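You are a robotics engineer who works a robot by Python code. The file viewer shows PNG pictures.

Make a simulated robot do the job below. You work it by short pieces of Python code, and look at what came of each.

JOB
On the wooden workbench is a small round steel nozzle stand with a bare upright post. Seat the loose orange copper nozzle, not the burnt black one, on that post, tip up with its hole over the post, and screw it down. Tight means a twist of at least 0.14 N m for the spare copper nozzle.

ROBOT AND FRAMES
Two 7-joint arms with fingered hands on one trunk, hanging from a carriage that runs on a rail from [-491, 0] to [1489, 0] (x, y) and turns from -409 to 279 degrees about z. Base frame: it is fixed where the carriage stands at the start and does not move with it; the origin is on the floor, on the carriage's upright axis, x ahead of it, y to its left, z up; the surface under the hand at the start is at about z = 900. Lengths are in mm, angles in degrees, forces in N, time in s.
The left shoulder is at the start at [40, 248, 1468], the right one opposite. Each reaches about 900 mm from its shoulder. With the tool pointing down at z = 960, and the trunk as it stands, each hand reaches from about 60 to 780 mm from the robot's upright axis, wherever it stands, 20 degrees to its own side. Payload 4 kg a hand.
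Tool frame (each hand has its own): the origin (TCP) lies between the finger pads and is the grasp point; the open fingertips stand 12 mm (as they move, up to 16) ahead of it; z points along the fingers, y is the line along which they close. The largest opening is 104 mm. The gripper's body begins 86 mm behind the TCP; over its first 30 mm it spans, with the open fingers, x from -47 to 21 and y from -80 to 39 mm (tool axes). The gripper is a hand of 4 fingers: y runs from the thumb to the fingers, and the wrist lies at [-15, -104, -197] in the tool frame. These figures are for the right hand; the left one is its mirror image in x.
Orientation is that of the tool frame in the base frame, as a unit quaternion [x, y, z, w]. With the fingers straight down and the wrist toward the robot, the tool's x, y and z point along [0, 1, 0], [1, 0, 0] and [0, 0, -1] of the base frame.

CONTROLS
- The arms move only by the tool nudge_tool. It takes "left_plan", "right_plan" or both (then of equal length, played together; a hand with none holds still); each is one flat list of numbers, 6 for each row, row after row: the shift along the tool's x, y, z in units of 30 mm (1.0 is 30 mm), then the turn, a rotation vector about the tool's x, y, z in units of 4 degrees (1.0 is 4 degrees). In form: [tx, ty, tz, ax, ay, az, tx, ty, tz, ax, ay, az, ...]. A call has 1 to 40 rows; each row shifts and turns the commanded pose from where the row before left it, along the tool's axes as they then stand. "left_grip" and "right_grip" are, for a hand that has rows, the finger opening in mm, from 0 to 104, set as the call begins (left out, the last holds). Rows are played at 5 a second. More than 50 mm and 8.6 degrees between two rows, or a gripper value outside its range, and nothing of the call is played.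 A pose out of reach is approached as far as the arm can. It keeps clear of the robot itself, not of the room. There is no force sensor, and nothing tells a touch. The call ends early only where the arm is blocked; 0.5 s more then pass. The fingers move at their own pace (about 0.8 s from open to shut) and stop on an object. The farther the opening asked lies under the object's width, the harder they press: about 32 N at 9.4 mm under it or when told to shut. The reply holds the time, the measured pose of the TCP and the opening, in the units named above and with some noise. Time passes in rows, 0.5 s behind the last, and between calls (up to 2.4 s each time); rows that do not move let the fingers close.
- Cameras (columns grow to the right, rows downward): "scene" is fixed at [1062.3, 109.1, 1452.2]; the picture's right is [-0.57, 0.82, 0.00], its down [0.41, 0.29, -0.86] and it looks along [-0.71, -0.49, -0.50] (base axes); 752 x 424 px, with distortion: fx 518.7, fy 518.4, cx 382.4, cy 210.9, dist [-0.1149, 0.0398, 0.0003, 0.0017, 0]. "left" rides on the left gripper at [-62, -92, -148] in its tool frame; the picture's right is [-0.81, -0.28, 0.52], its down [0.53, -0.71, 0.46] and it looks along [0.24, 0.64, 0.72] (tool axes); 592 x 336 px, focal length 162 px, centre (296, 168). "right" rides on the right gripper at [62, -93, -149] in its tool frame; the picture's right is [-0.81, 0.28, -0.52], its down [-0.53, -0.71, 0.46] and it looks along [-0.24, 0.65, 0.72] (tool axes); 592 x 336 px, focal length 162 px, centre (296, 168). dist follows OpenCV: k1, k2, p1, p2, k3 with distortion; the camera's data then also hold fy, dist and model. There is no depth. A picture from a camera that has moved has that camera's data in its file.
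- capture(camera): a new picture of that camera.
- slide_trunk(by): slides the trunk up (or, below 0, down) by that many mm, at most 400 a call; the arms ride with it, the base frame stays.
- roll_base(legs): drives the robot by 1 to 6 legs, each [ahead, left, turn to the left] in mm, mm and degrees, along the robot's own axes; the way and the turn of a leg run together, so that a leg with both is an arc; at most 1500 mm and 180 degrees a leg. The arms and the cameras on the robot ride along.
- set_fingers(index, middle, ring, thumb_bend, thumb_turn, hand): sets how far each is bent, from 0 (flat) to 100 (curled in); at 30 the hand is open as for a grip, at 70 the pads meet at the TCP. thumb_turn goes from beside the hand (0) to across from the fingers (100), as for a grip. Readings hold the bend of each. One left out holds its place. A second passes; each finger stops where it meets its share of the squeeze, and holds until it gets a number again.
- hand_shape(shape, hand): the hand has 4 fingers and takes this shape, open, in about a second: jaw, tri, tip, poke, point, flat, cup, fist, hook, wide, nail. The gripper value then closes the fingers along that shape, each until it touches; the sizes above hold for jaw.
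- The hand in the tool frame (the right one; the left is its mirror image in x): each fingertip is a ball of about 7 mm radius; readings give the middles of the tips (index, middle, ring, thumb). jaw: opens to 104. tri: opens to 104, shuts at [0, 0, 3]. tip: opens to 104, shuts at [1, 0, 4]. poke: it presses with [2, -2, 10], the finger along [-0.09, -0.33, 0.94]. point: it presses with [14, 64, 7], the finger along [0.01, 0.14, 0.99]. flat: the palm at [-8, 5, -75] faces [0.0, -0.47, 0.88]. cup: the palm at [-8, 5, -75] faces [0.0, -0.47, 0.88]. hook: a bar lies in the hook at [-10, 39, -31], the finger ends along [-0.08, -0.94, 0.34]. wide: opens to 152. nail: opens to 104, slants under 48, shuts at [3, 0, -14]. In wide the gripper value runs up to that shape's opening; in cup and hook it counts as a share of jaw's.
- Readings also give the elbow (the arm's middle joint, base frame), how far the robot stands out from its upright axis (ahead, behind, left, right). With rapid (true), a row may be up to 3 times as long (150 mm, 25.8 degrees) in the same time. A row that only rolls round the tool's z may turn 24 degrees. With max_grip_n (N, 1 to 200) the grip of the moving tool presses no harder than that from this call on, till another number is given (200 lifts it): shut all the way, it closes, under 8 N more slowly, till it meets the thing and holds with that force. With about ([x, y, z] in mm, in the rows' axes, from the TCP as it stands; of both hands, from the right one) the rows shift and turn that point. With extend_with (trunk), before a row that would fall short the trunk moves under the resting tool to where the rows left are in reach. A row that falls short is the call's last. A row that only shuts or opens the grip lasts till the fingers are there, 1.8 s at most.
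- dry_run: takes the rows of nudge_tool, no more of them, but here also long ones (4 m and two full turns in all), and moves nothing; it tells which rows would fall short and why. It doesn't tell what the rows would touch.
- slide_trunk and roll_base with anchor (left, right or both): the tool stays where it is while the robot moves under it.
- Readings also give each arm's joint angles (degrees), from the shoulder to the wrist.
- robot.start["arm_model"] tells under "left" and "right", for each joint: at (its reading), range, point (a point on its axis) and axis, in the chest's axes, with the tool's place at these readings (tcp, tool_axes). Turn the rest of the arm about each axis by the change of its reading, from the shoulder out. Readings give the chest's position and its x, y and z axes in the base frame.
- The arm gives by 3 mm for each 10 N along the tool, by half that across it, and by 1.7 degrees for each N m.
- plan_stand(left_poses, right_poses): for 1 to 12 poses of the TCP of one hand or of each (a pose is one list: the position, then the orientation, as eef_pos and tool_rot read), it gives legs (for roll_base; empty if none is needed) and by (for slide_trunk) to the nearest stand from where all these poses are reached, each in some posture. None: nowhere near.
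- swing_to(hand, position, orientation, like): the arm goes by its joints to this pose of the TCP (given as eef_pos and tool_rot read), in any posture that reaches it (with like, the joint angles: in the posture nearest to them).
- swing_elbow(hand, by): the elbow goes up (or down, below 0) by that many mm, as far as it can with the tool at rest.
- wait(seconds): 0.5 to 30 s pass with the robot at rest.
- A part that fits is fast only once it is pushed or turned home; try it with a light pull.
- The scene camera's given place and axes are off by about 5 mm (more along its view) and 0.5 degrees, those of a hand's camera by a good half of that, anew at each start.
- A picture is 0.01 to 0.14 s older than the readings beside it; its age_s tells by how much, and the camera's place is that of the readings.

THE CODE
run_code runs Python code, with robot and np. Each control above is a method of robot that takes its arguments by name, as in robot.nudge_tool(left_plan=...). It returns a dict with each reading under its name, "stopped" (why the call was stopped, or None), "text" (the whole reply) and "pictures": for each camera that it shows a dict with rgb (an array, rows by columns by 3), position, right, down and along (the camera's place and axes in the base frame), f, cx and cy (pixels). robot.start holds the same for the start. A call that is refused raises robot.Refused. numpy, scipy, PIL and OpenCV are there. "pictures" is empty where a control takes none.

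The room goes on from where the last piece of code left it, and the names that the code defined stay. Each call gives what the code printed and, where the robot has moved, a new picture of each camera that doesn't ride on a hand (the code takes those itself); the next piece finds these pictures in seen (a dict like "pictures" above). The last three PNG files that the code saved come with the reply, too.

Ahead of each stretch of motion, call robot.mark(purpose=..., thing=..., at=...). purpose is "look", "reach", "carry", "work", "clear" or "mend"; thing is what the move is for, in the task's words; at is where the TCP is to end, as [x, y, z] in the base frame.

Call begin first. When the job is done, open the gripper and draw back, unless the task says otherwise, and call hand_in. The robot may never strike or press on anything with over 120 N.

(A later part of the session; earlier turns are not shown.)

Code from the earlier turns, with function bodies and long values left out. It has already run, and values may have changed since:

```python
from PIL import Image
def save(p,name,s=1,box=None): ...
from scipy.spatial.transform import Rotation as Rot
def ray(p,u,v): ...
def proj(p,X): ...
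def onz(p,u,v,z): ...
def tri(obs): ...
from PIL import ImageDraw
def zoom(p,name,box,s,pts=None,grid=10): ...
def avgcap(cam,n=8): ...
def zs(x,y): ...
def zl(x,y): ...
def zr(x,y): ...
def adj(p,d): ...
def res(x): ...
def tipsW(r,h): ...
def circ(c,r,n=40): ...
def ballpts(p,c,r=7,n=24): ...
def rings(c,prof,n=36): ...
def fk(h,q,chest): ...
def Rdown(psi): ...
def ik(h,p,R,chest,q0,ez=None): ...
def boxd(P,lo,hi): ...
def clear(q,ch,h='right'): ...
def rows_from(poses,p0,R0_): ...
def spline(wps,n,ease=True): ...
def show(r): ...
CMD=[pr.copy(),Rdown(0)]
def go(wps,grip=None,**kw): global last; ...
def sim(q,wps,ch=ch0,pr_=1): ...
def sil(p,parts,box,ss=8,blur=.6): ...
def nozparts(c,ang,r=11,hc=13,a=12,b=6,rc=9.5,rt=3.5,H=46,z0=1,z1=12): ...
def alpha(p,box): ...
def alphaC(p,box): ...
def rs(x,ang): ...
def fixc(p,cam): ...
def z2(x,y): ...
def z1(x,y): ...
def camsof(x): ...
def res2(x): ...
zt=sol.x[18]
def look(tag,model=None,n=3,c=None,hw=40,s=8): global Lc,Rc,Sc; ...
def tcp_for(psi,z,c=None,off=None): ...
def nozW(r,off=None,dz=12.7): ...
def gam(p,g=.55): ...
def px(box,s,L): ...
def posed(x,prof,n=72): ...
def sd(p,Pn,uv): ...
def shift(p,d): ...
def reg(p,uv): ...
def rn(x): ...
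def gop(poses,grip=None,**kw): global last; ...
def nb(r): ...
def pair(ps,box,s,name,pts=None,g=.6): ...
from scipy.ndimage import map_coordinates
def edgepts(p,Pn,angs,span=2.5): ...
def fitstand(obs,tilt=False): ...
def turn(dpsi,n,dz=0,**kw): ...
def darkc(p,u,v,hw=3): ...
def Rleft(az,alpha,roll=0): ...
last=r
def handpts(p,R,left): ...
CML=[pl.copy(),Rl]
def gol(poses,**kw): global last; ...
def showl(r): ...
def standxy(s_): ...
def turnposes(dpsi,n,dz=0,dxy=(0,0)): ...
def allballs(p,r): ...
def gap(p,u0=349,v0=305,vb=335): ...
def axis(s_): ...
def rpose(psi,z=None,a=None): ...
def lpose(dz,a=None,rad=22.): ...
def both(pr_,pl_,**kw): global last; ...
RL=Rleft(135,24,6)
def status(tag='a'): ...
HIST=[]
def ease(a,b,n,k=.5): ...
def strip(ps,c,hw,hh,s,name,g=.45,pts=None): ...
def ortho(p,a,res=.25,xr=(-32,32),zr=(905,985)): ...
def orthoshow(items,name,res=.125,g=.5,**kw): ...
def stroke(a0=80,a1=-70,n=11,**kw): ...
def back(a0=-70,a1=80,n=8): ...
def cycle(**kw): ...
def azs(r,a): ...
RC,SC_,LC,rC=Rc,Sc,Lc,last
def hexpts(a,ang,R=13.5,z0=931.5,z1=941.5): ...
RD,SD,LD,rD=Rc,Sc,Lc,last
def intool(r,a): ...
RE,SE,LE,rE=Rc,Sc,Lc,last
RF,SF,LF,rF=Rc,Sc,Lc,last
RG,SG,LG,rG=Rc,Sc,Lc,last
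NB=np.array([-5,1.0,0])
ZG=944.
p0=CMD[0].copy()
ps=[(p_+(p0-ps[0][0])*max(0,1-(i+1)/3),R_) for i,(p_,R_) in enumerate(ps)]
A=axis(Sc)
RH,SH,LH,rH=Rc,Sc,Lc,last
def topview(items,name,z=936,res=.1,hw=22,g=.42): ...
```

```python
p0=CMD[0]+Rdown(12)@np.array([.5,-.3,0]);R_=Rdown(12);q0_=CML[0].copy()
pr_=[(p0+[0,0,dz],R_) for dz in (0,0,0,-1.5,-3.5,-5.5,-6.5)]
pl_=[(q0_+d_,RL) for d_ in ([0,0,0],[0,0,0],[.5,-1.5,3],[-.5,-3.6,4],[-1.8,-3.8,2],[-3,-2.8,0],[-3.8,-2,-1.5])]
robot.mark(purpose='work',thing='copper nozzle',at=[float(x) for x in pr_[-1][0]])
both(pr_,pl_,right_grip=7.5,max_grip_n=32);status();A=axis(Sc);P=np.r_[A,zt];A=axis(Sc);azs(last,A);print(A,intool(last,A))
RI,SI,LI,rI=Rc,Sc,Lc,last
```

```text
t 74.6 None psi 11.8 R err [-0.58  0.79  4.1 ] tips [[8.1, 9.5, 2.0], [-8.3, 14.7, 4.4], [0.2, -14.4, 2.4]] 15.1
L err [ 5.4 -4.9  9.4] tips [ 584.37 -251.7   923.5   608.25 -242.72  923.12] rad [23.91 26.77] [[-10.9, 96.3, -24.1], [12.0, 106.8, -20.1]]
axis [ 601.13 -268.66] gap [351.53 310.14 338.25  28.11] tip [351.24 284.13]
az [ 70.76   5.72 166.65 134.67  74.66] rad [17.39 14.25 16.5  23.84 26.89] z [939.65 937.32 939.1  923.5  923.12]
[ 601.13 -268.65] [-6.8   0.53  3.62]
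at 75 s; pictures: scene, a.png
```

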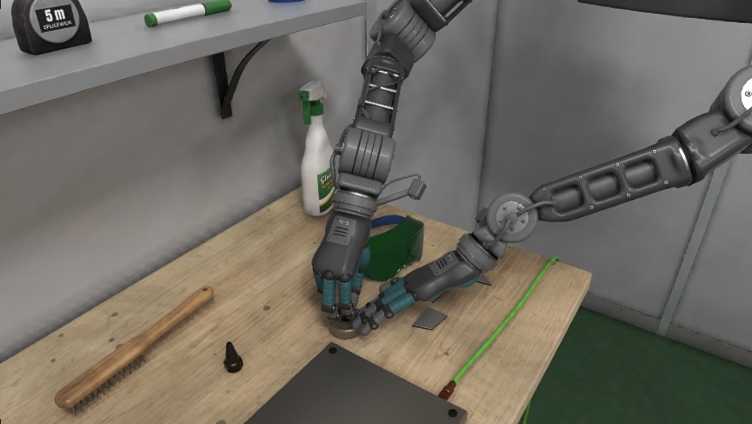

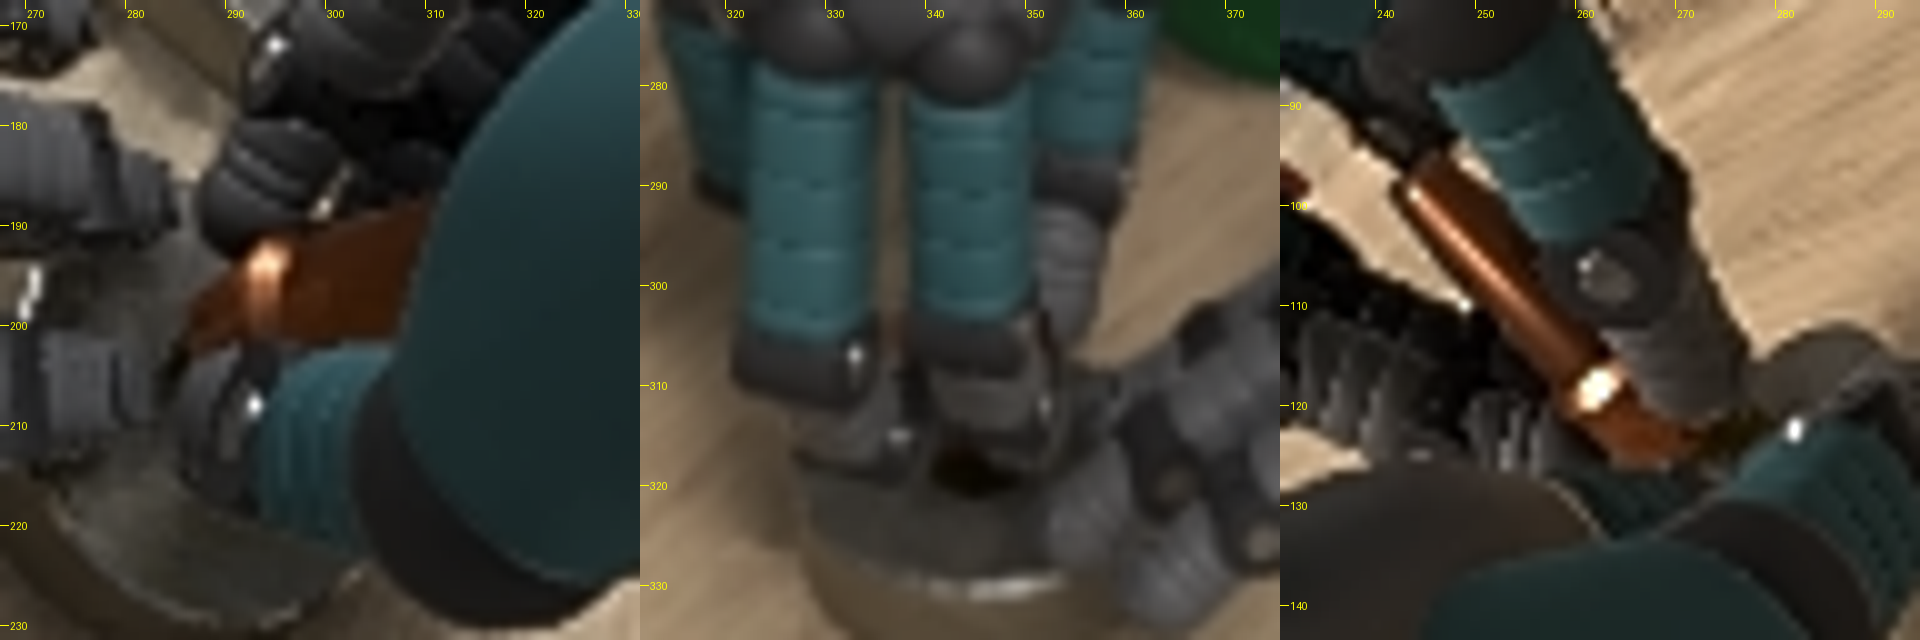

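```python
import inspect
print(CMD, CML, A, NB, ZG)
status()
print({k:v for k,v in last.items() if k not in('pictures','text')})
```

```text
[array([ 599.78, -262.89,  937.5 ]), array([[-0.21,  0.98,  0.  ],
       [ 0.98,  0.21,  0.  ],
       [ 0.  ,  0.  , -1.  ]])] [array([ 522.4, -171.9,  880. ]), array([[ 0.7 ,  0.7 ,  0.12],
       [ 0.7 , -0.71,  0.02],
       [ 0.1 ,  0.07, -0.99]])] [ 601.13 -268.65] [-5.  1.  0.] 944.0
t 74.6 None psi 11.8 R err [-0.58  0.79  4.1 ] tips [[8.1, 9.5, 2.0], [-8.3, 14.7, 4.4], [0.2, -14.4, 2.4]] 15.1
L err [ 5.4 -4.9  9.4] tips [ 584.37 -251.7   923.5   608.25 -242.72  923.12] rad [23.84 26.89] [[-10.9, 96.3, -24.1], [12.0, 106.8, -20.1]]
axis [ 601.14 -268.65] gap [351.53 310.1  338.24  28.14] tip [351.24 283.95]
{'stopped': None, 'time': 74.6, 'left_eef_pos': [527.8, -176.8, 889.4], 'left_tool_rot': [0.919, 0.386, 0.07, 0.035], 'left_gripper_width': 0.2, 'left_shape': 'flat', 'left_bend': [0.0, 0.0, 0.0, 71.0, 0.0], 'left_fingertips': [[-10.9, 96.3, -24.1], [12.0, 106.8, -20.1], [33.1, 97.6, -24.0], [-40.5, 56.0, -47.0]], 'left_joint angles': [41.3, -9.6, -82.3, 42.0, 12.4, -27.4, 35.5], 'left_elbow': [250.1, 161.2, 1235.3], 'right_eef_pos': [599.2, -262.1, 941.6], 'right_tool_rot': [0.631, 0.776, 0.002, 0.003], 'right_gripper_width': 15.1, 'right_shape': 'tri', 'right_bend': [70.0, 64.0, 100.0, 63.0, 100.0], 'right_fingertips': [[8.1, 9.5, 2.0], [-8.3, 14.7, 4.4], [-24.8, -3.3, -66.0], [0.2, -14.4, 2.4]], 'right_joint angles': [29.7, 38.6, -50.4, 77.1, 33.7, -40.1, 24.2], 'right_elbow': [191.1, -434.4, 1245.8], "left joints allow a turn about the tool's z of": [10.0, -20.0], "right joints allow a turn about the tool's z of": [120.0, -80.0], 'trunk travel left (down, up)': [-590.0, 173.0], 'robot x, y, heading': [0.4, -3.1, 0.0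], 'stands out': [657.0, 94.0, 313.0, 514.0], 'chest position': [1.5, 0.3, 1469.0], 'chest axes': [[1.0, -0.0001, 0.0015], [0.0001, 1.0, -0.0005], [-0.0015, 0.0005, 1.0]]}
at 75 s; pictures: a.png
```

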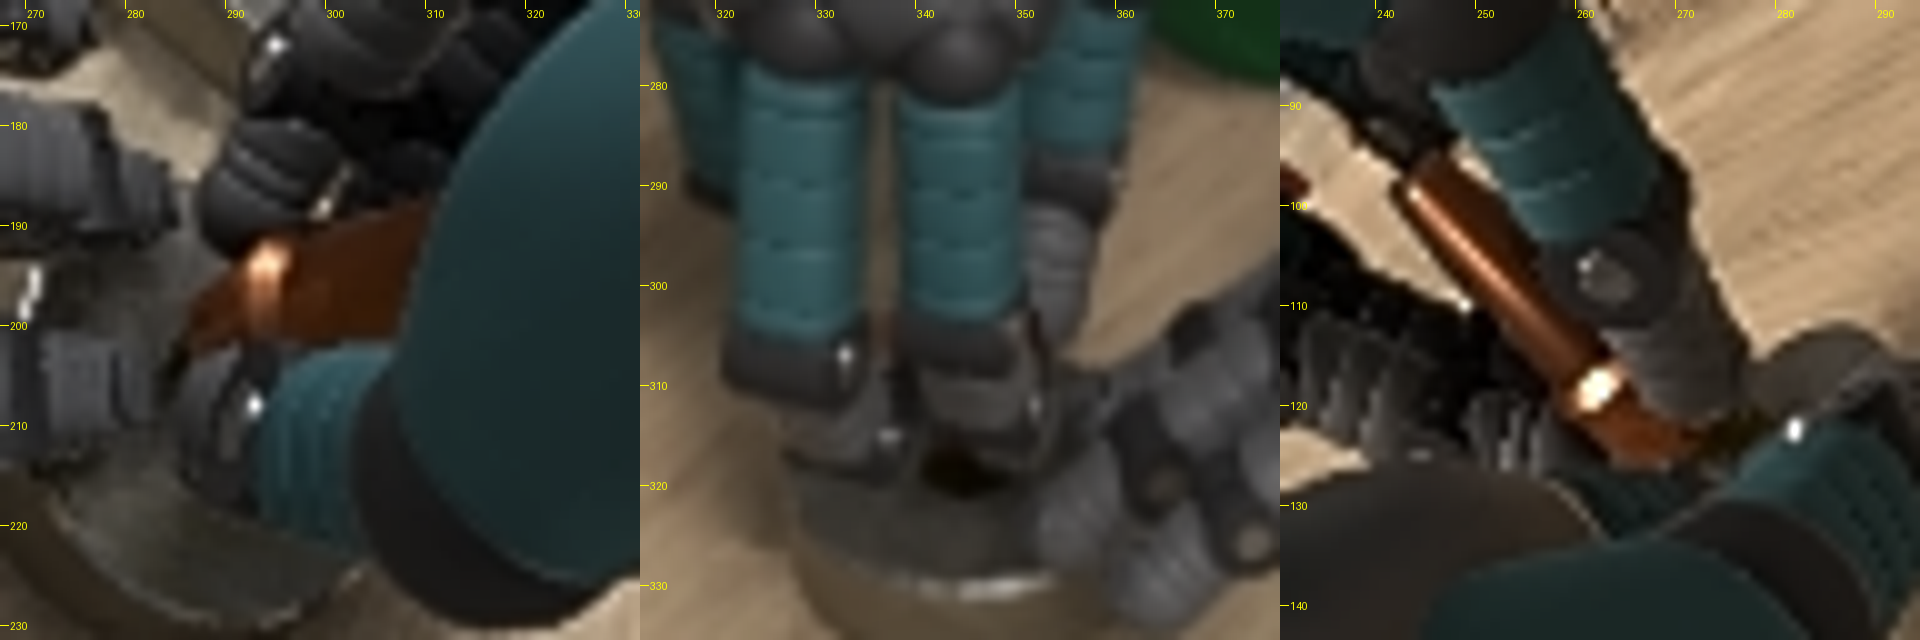

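```python
NB=np.array([-6,0.5,0])
ps=turnposes(-21,3,dz=-2)
robot.mark(purpose="work",thing="orange copper nozzle",at=[float(v) for v in ps[-1][0]])
gop(ps)
status(); azs(last,A)
print(last['right_joint angles'],last['right_bend'])
RJ,SJ,LJ,rJ=Rc,Sc,Lc,last
```

```text
t 75.8 None psi -8.6 R err [0.83 1.45 6.7 ] tips [[8.3, 7.3, 0.5], [-7.8, 15.8, 3.0], [-6.2, -13.9, 0.6]] 15.5
L err [ 6.  -3.7  7.9] tips [ 584.47 -252.38  924.65  607.84 -242.21  922.41] rad [23.29 27.28] [[-12.2, 97.5, -27.1], [11.0, 106.6, -21.3]]
axis [ 601.65 -268.76] gap [346.16 309.82 339.41  29.59] tip [344.14 287.24]
az [ 55.19  -9.19 165.33 135.69  75.77] rad [17.74 16.36 13.44 23.29 27.28] z [941.81 939.31 941.44 924.65 922.41]
[26.2, 33.2, -45.2, 78.8, 14.2, -51.6, 49.7] [71.0, 64.0, 100.0, 62.0, 100.0]
at 76 s; pictures: scene, a.png
```

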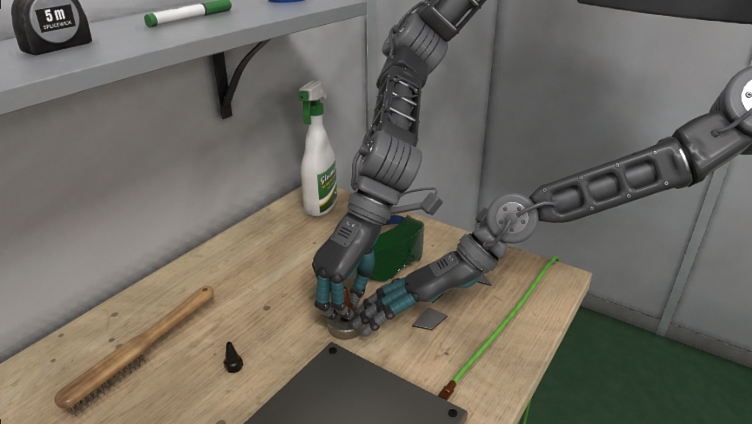

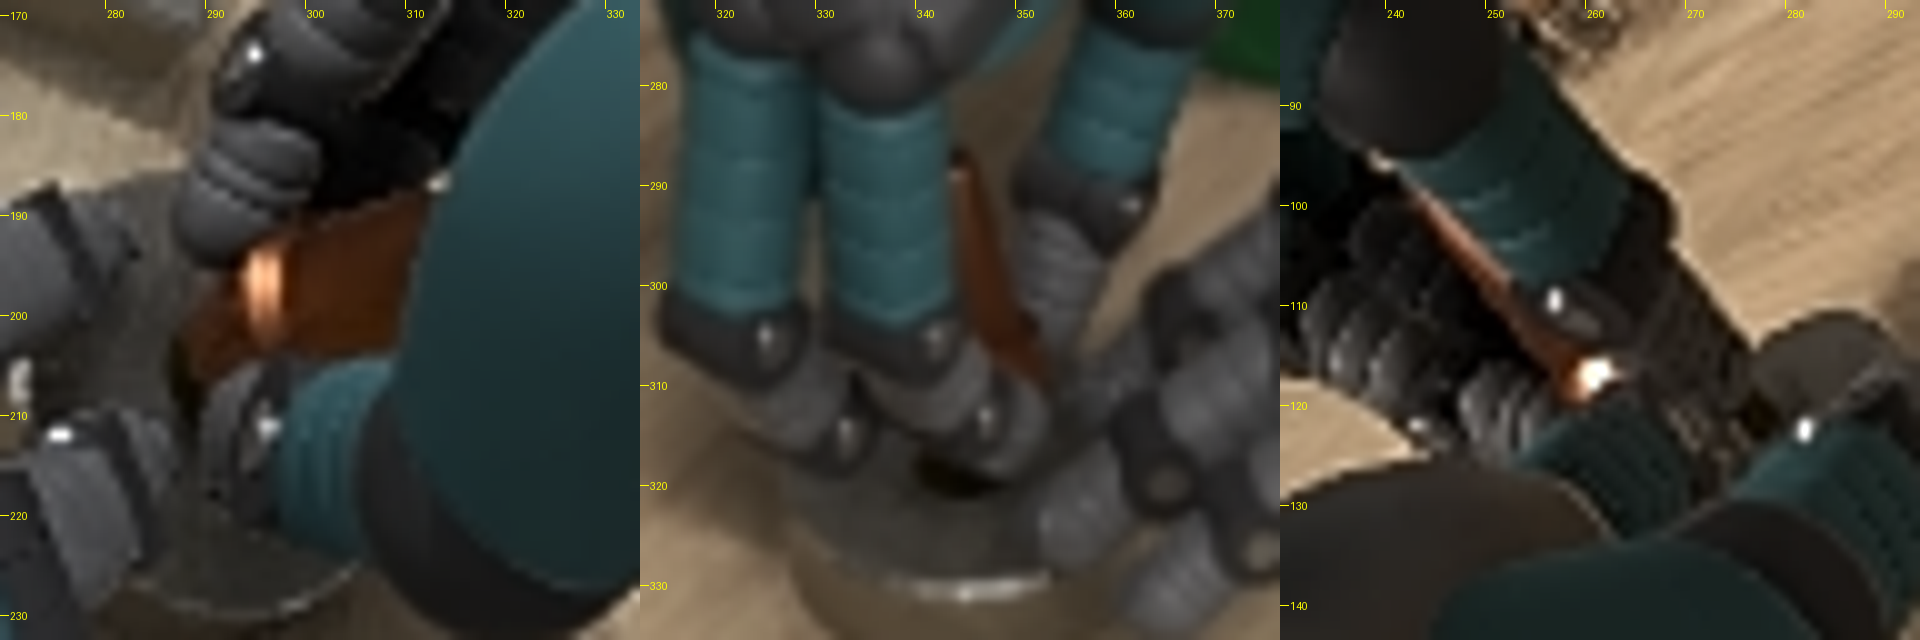

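```python
pts=np.array([np.r_[A,975.5],np.r_[A,942],np.r_[A,929.5],np.r_[A,917]])
print(proj(SJ,pts), proj(LJ,pts))
rows=[]
for trip in ((RI,SI,LI),(RJ,SJ,LJ)):
    out=[]
    for p_ in trip:
        u,v=proj(p_,np.r_[A,935])[0].astype(int)
        q=dict(p_);q['rgb']=(np.clip(np.asarray(p_['rgb'])/255,0,1)**.55*255)
        zoom(q,'/tmp/t.bmp',(u-36,v-32,u+36,v+32),9,proj(p_,pts));out.append(np.array(Image.open('/tmp/t.bmp')))
    rows.append(np.hstack(out))
Image.fromarray(np.vstack(rows)).save('a.png')
for i,(R_,S_,L_,r_) in enumerate(HIST[-14:]):
    R=Rot.from_quat(r_['right_tool_rot']).as_matrix()
    print(r_['time'],'psi %.1f'%np.degrees(np.arctan2(R[1,1],R[0,1])),r_['right_eef_pos'],[r_['right_fingertips'][i] for i in (0,1,3)],np.round(tipsW(r_,'left')[:2].ravel(),1))
```

```text
[[344.13 286.82]
 [345.03 304.49]
 [345.36 310.87]
 [345.69 317.13]] [[243.14  94.3 ]
 [262.91 112.38]
 [269.38 118.3 ]
 [275.45 123.85]]
44.8 psi -69.9 [598.5, -266.0, 954.7] [[8.7, 9.8, 3.9], [-9.4, 13.3, 4.1], [-1.3, -12.5, 2.9]] [ 578.6 -250.8  923.6  602.7 -243.7  922. ]
51.7 psi -69.4 [597.5, -263.8, 954.2] [[9.1, 8.3, 2.8], [-8.3, 14.1, 2.8], [-6.0, -12.2, 1.3]] [ 580.8 -251.4  924.   604.5 -241.8  922.2]
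53.9 psi -91.6 [600.8, -264.7, 954.0] [[6.8, -0.9, -1.0], [-9.0, 14.7, 4.0], [-11.8, -8.3, 0.0]] [ 581.4 -250.3  923.7  603.8 -242.6  923.5]
57.4 psi 19.7 [595.0, -268.2, 941.0] [[8.3, 21.7, 4.4], [-7.2, 22.4, 3.7], [0.2, -24.8, 2.5]] [ 578.4 -252.6  923.1  601.7 -243.1  921.6]
59.9 psi -22.2 [592.6, -269.8, 943.4] [[9.0, 15.7, 4.8], [-9.7, -2.0, -3.1], [-3.4, -12.3, 0.8]] [ 575.4 -252.1  925.6  601.3 -241.6  922.8]
63.6 psi 21.8 [593.4, -263.3, 943.6] [[8.0, 24.5, 3.8], [-7.7, 27.1, 4.3], [0.0, -24.7, 2.6]] [ 579.  -253.2  924.6  602.9 -246.4  922.2]
66.4 psi 14.4 [605.0, -262.9, 942.6] [[8.0, 24.5, 3.8], [-8.3, 24.3, 4.3], [0.0, -24.7, 2.6]] [ 582.8 -252.5  923.7  606.4 -245.9  923.4]
67.5 psi 14.2 [600.8, -262.1, 941.3] [[8.7, 11.5, 3.1], [-8.1, 17.0, 3.9], [-1.3, -12.7, 2.1]] [ 581.6 -253.4  924.1  607.1 -244.7  923.2]
68.6 psi -9.8 [601.6, -262.7, 942.9] [[9.5, 9.8, 2.8], [-8.6, 18.0, 3.9], [-3.9, -15.0, 2.1]] [ 584.5 -252.2  923.5  609.2 -242.6  922.5]
69.7 psi -31.3 [603.8, -261.7, 942.8] [[7.6, 10.4, 3.1], [-9.6, 18.2, 4.8], [-4.2, -15.0, 3.1]] [ 586.1 -250.1  923.1  610.7 -242.6  923. ]
72.3 psi 11.8 [599.8, -264.1, 943.7] [[9.5, 23.1, 2.9], [-9.5, 23.1, 3.9], [1.2, -24.0, 3.2]] [ 586.2 -251.7  924.2  610.2 -242.4  920.7]
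74.6 psi 11.8 [599.2, -262.1, 941.6] [[8.1, 9.5, 2.0], [-8.3, 14.7, 4.4], [0.2, -14.4, 2.4]] [ 584.4 -251.7  923.5  608.2 -242.7  923.1]
74.6 psi 11.8 [599.2, -262.1, 941.6] [[8.1, 9.5, 2.0], [-8.3, 14.7, 4.4], [0.2, -14.4, 2.4]] [ 584.4 -251.7  923.5  608.2 -242.7  923.1]
75.8 psi -8.6 [602.8, -261.2, 942.2] [[8.3, 7.3, 0.5], [-7.8, 15.8, 3.0], [-6.2, -13.9, 0.6]] [ 584.5 -252.4  924.6  607.8 -242.2  922.4]
at 76 s; pictures: a.png
```

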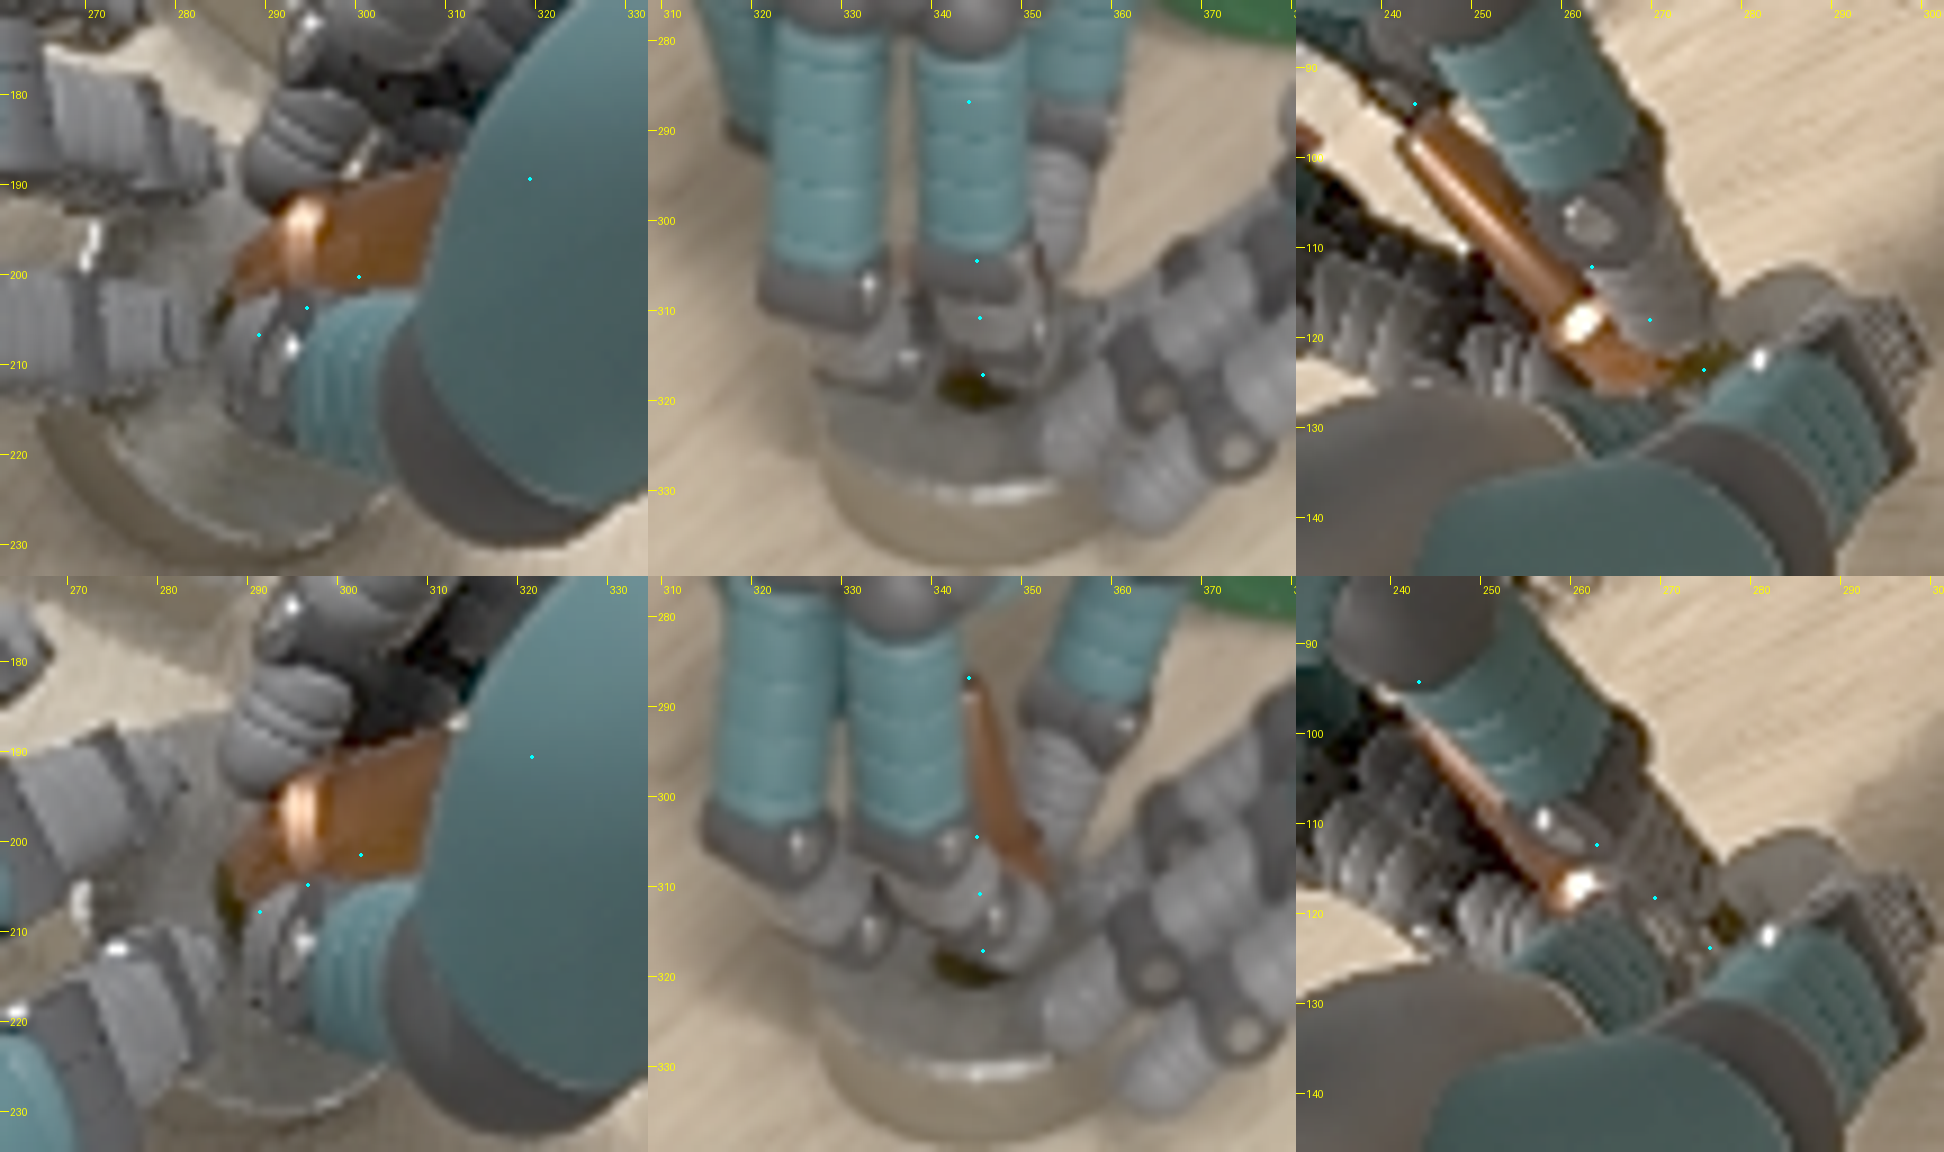

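```python
NB=np.array([-6.5,3.5,0])
ps=turnposes(-14,2,dz=0)
robot.mark(purpose="work",thing="orange copper nozzle",at=[float(v) for v in ps[-1][0]])
gop(ps)
status(); azs(last,A)
print(last['right_joint angles'],last['right_bend'])
RK,SK,LK,rK=Rc,Sc,Lc,last
rows=[]
for trip in ((RJ,SJ,LJ),(RK,SK,LK)):
    out=[]
    for p_ in trip:
        u,v=proj(p_,np.r_[A,935])[0].astype(int)
        q=dict(p_);q['rgb']=(np.clip(np.asarray(p_['rgb'])/255,0,1)**.55*255)
        zoom(q,'/tmp/t.bmp',(u-36,v-32,u+36,v+32),9,proj(p_,pts));out.append(np.array(Image.open('/tmp/t.bmp')))
    rows.append(np.hstack(out))
Image.fromarray(np.vstack(rows)).save('a.png')
```

```text
t 76.7 None psi -22.2 R err [0.38 1.87 5.  ] tips [[6.4, 4.1, 1.1], [-9.1, 16.7, 3.6], [-7.5, -13.7, 0.4]] 14.0
L err [ 6.  -4.2  9. ] tips [ 584.14 -252.35  923.65  606.99 -243.52  922.56] rad [23.55 25.8 ] [[-12.3, 96.7, -24.9], [9.7, 106.5, -20.3]]
axis [ 601.65 -268.93] gap [348.55 309.26 339.06  29.8 ] tip [343.47 287.36]
az [ 53.98 -23.29 152.69 136.19  76.88] rad [15.62 16.36 14.12 23.55 25.8 ] z [939.46 936.95 939.97 923.65 922.56]
[25.5, 28.4, -42.4, 77.5, 5.3, -60.2, 62.1] [71.0, 63.0, 100.0, 62.0, 100.0]
at 77 s; pictures: scene, a.png
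```

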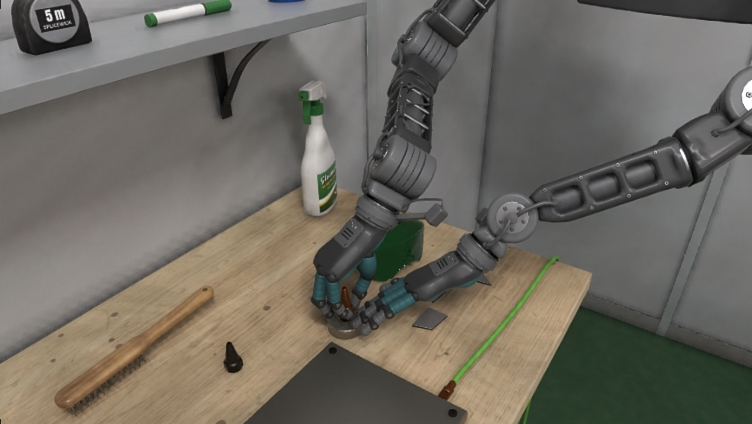

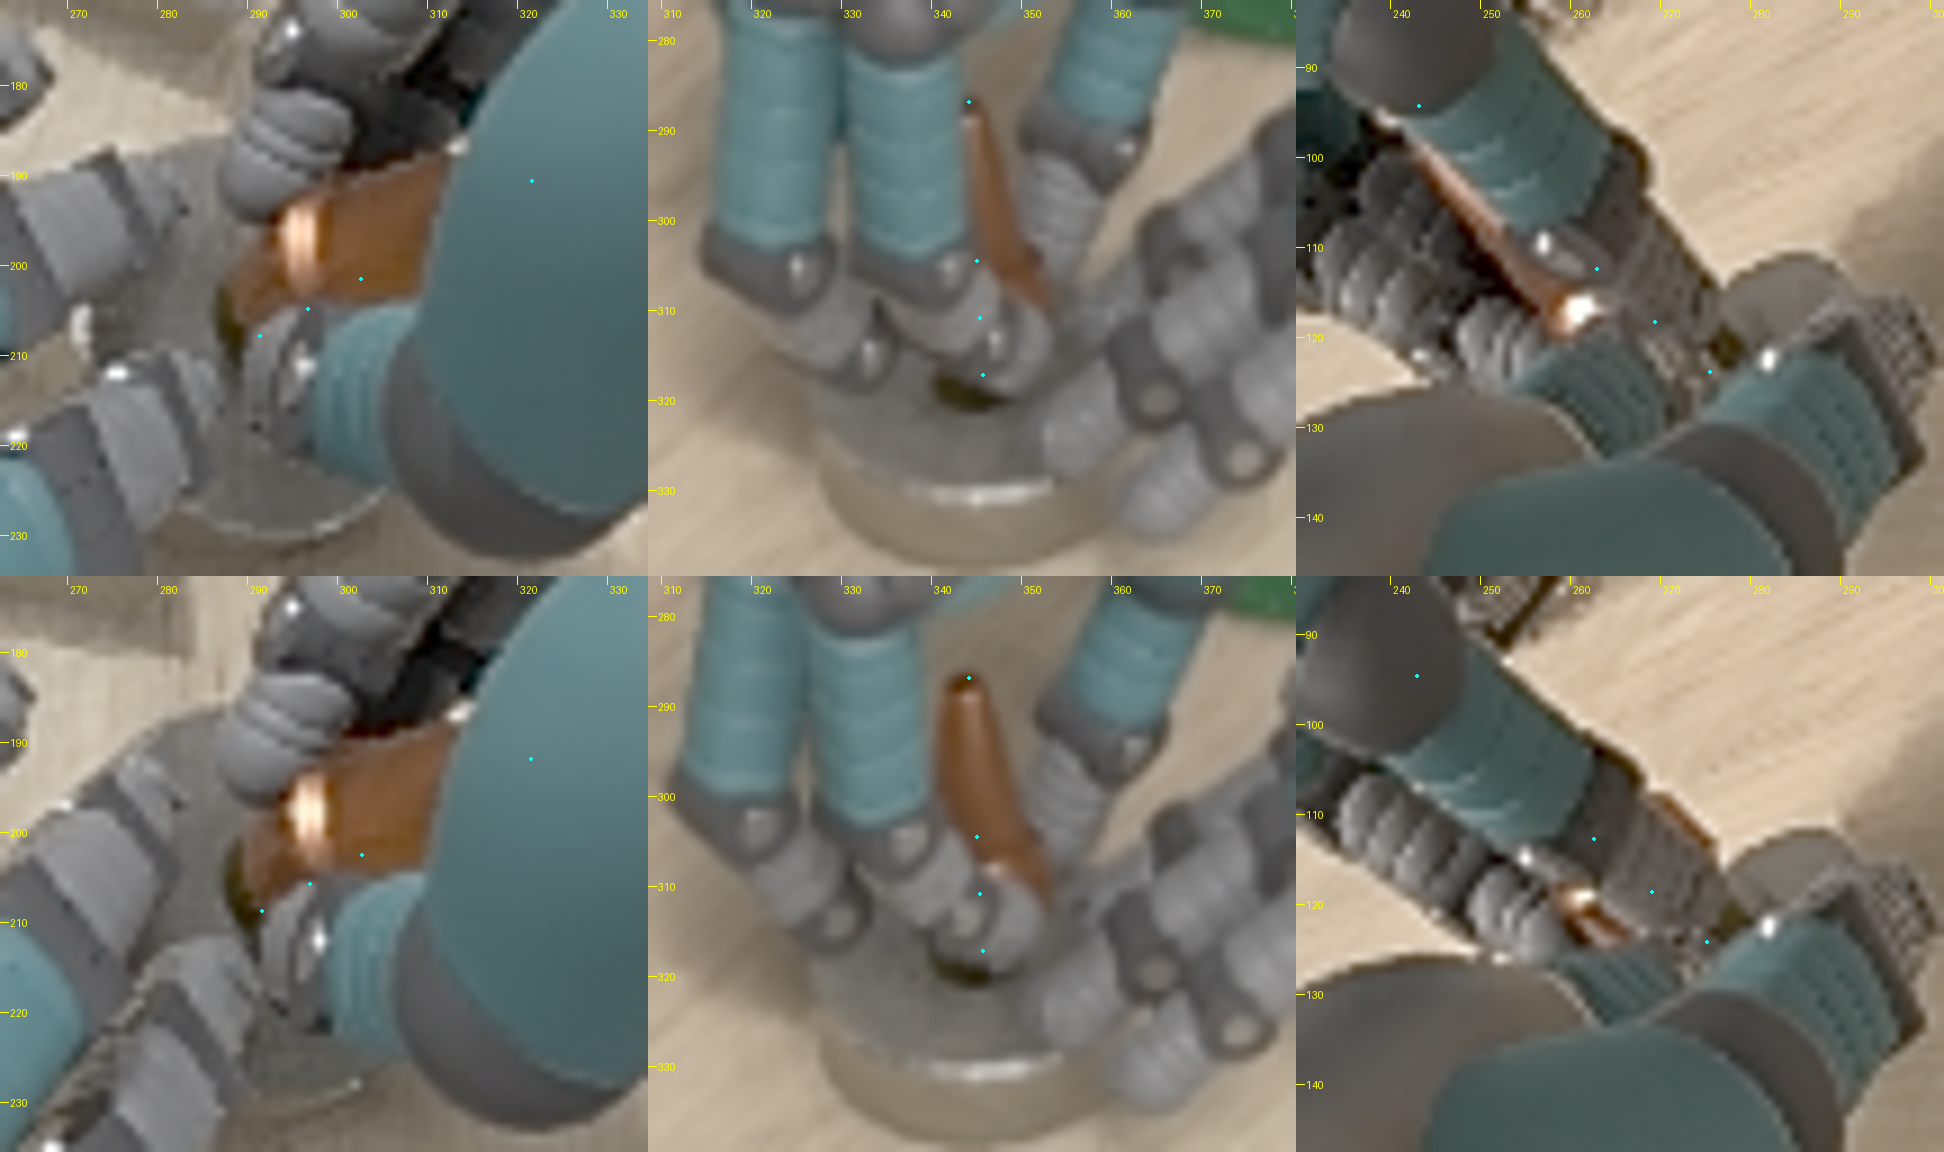

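```python
def avgread(n=30):
    P_=[];Q=[];J=[]
    for i in range(n):
        r=robot.capture(camera='right')
        if 'right_eef_pos' not in r: print(r.keys());return
        P_.append(r['right_eef_pos']);Q.append(r['right_tool_rot']);J.append(r['right_joint angles'])
    Rs=Rot.from_quat(Q);e=(Rs*Rot.from_matrix(CMD[1]).inv()).as_rotvec()*180/np.pi
    print('pos err',np.mean(P_,0)-CMD[0],'sd',np.std(P_,0),'rot err',e.mean(0),'sd',e.std(0),'J',np.mean(J,0),r['time'])
    return e.mean(0)
eK=avgread()
topview([(RI,A),(RJ,A),(RK,A)],'b.png')
print(robot.start['right_eef_pos'],robot.start['right_tool_rot'],robot.start['left_eef_pos'],robot.start['left_tool_rot'])
print(CMD,intool(last,A))
```

```text
dict_keys(['stopped', 'text', 'taken', 'pictures'])
[337.3, -389.6, 1166.3] [0.707, 0.707, 0.0, -0.001] [550.1, 15.7, 1116.5] [0.707, 0.707, 0.001, 0.0]
[array([ 603.72, -262.27,  935.5 ]), array([[ 0.39,  0.92,  0.  ],
       [ 0.92, -0.39,  0.  ],
       [ 0.  ,  0.  , -1.  ]])] [-8.77  0.35  2.45]
at 77 s; pictures: b.png
```

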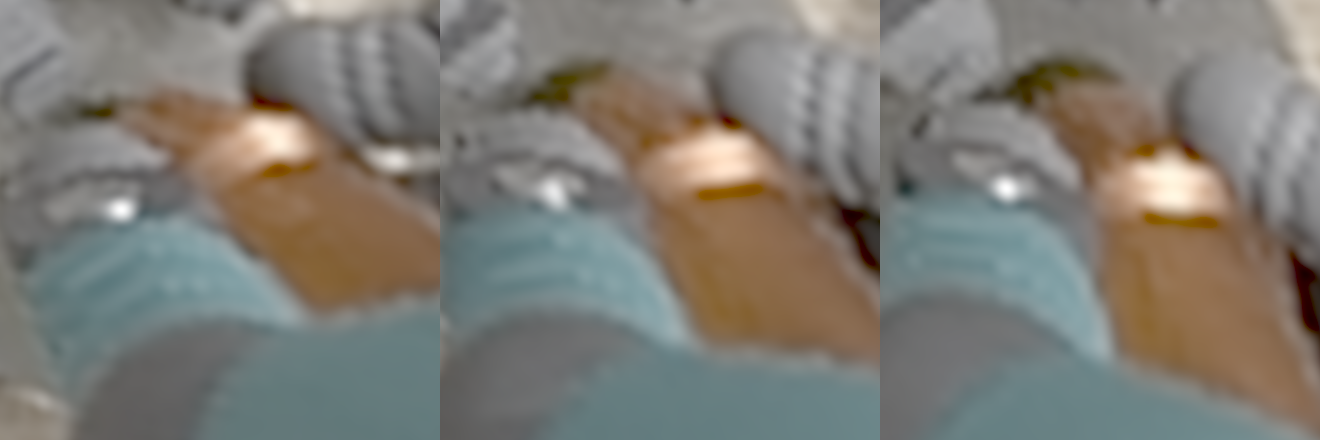

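```python
RK2=fixc(avgcap('right',24),'right')
def tv(p_,a,z,res=.06,hw=18,g=.5,gain=1.5):
    xs=np.arange(-hw,hw,res);X,Y=np.meshgrid(xs,-xs)
    uv=proj(p_,np.c_[a[0]+X.ravel(),a[1]+Y.ravel(),np.full(X.size,z)])
    im=np.stack([map_coordinates(p_['rgbf'][...,k],[uv[:,1],uv[:,0]],order=3).reshape(X.shape) for k in range(3)],-1)
    red=np.clip((im[...,0]-im[...,2])/(im.sum(-1)+10)*3,0,1)
    o=[]
    for arr in ((np.clip(im*gain/255,0,1)**g*255),np.repeat(red[...,None],3,-1)*255):
        I=Image.fromarray(arr.astype(np.uint8));d=ImageDraw.Draw(I)
        for t in range(0,360,10):
            for r_ in (10,11.5):
                x=(hw+r_*np.cos(np.radians(t)))/res;y=(hw-r_*np.sin(np.radians(t)))/res
                d.ellipse([x-1,y-1,x+1,y+1],fill=(0,255,255))
            if t%30==0:d.text(((hw+16*np.cos(np.radians(t)))/res,(hw-16*np.sin(np.radians(t)))/res),str(t),fill=(255,255,0))
        o.append(np.array(I))
    return np.vstack(o)
Image.fromarray(np.hstack([tv(p_,A+[.3,0],930.5) for p_ in (RI,RJ,RK2)])).save('b.png')
for i in range(4):
    p_=robot.capture(camera='right')['pictures']['right'];print(p_['position'],p_['right'])
```

```text
[ 541.4 -168.9 1089.8] [-0.06 -0.86  0.51]
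[ 541.4 -168.9 1089.8] [-0.06 -0.86  0.51]
[ 541.4 -168.9 1089.8] [-0.06 -0.86  0.51]
[ 541.4 -168.9 1089.8] [-0.06 -0.86  0.51]
at 77 s; pictures: b.png
```

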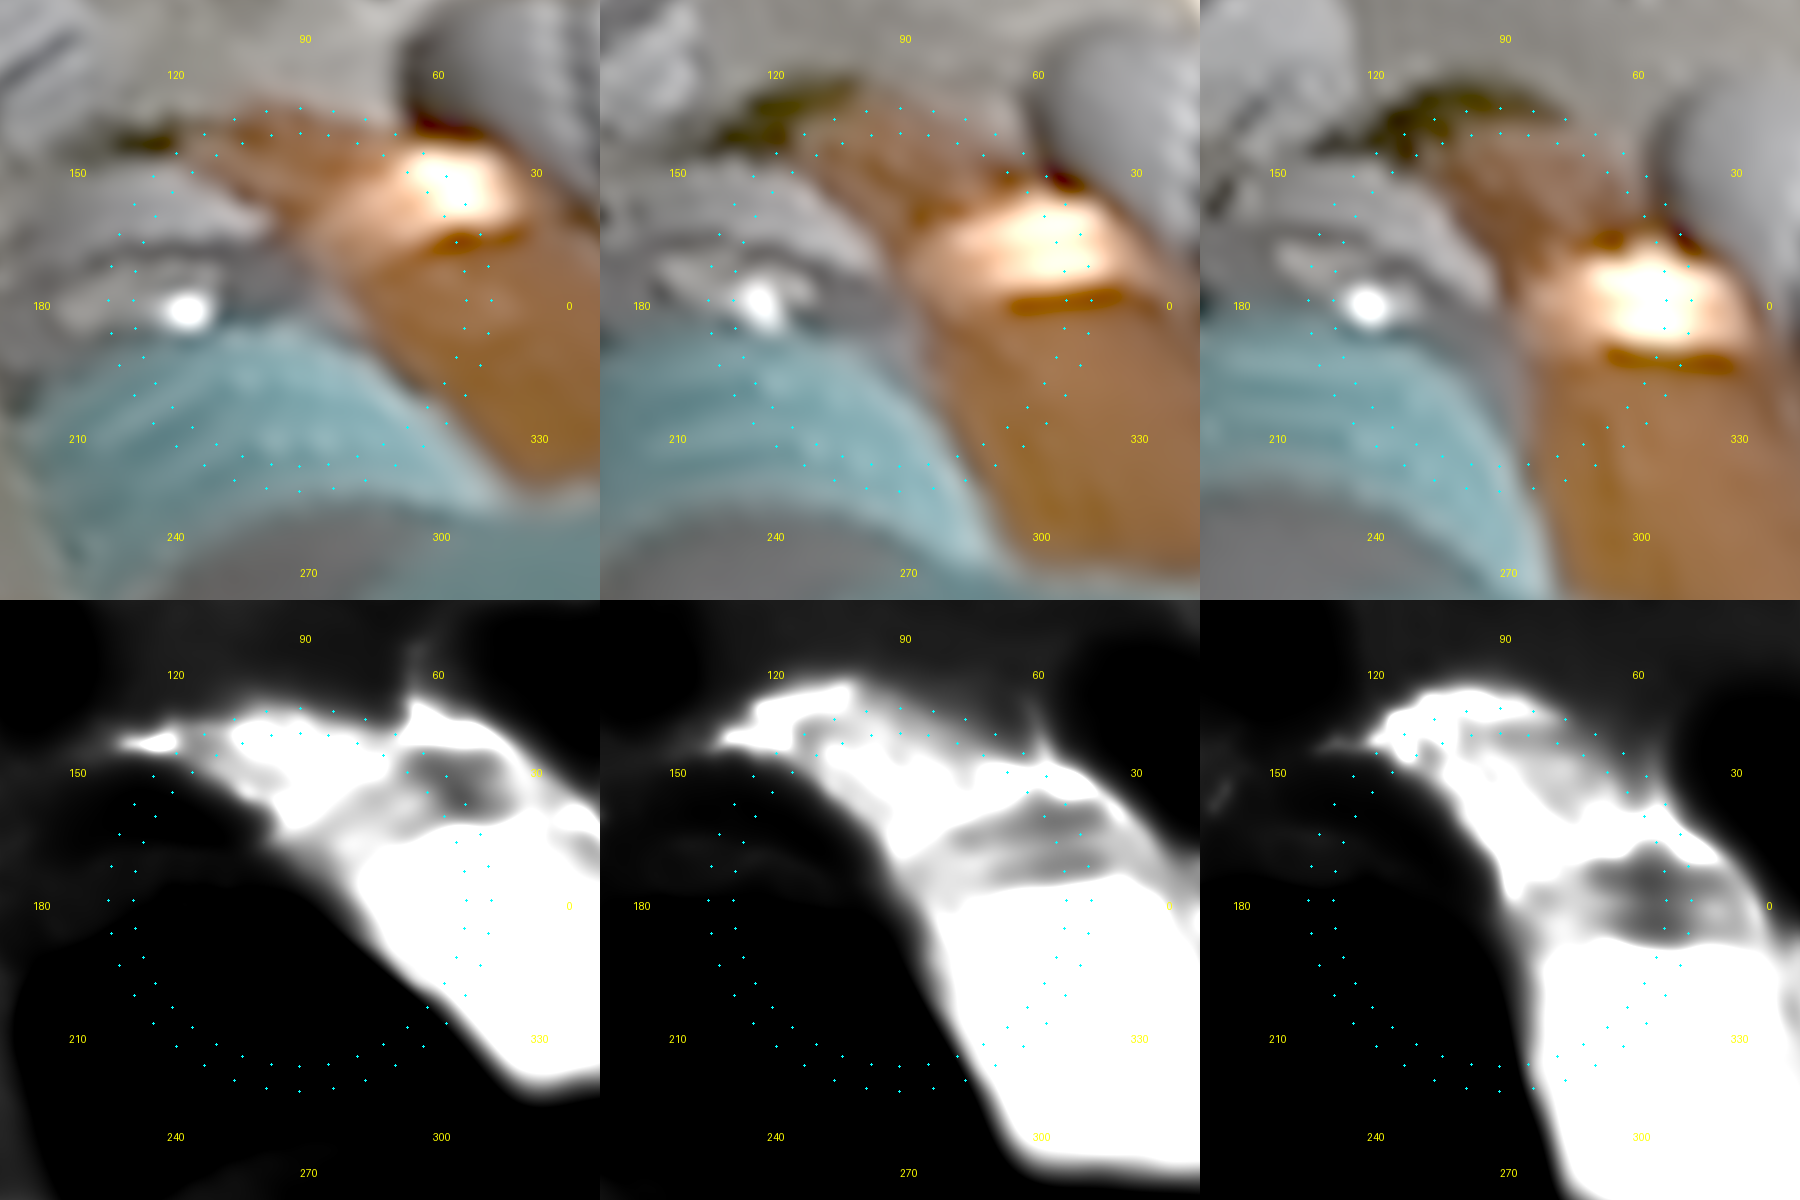

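```python
p1=CMD[0]+np.array([0.4,1.2,9])+CMD[1]@np.array([0.5,0,0])
robot.mark(purpose="clear",thing="orange copper nozzle",at=[float(v) for v in p1])
gop([(p1,CMD[1].copy())],grip=26)
status(); azs(last,A)
RM,SM,LM,rM=fixc(avgcap('right',24),'right'),Sc,Lc,last
print(last['right_joint angles'],rK['right_joint angles'])
Image.fromarray(np.hstack([np.asarray(RK2['rgb']).astype(np.uint8),np.asarray(RM['rgb']).astype(np.uint8)])).resize((592*3,504)).save('b.png')
```

```text
t 77.4 None psi -22.8 R err [-0.72 -0.99 -0.5 ] tips [[8.0, 9.9, 1.1], [-9.7, 21.3, 3.1], [-7.6, -19.2, 1.3]] 25.4
L err [ 6.1 -4.3  9.2] tips [ 582.99 -251.49  923.94  607.63 -242.88  921.1 ] rad [24.97 26.58] [[-12.5, 95.2, -25.0], [10.4, 106.2, -18.4]]
axis [ 601.13 -269.4 ] gap [345.83 308.   339.1   31.1 ] tip [343.58 286.93]
az [ 35.75 -28.96 157.57 136.58  75.86] rad [18.11 20.96 19.66 24.97 26.58] z [942.95 940.91 942.63 923.94 921.1 ]
[25.7, 28.4, -42.0, 77.7, 5.5, -61.4, 62.1] [25.5, 28.4, -42.4, 77.5, 5.3, -60.2, 62.1]
at 77 s; pictures: scene, a.png, b.png
```

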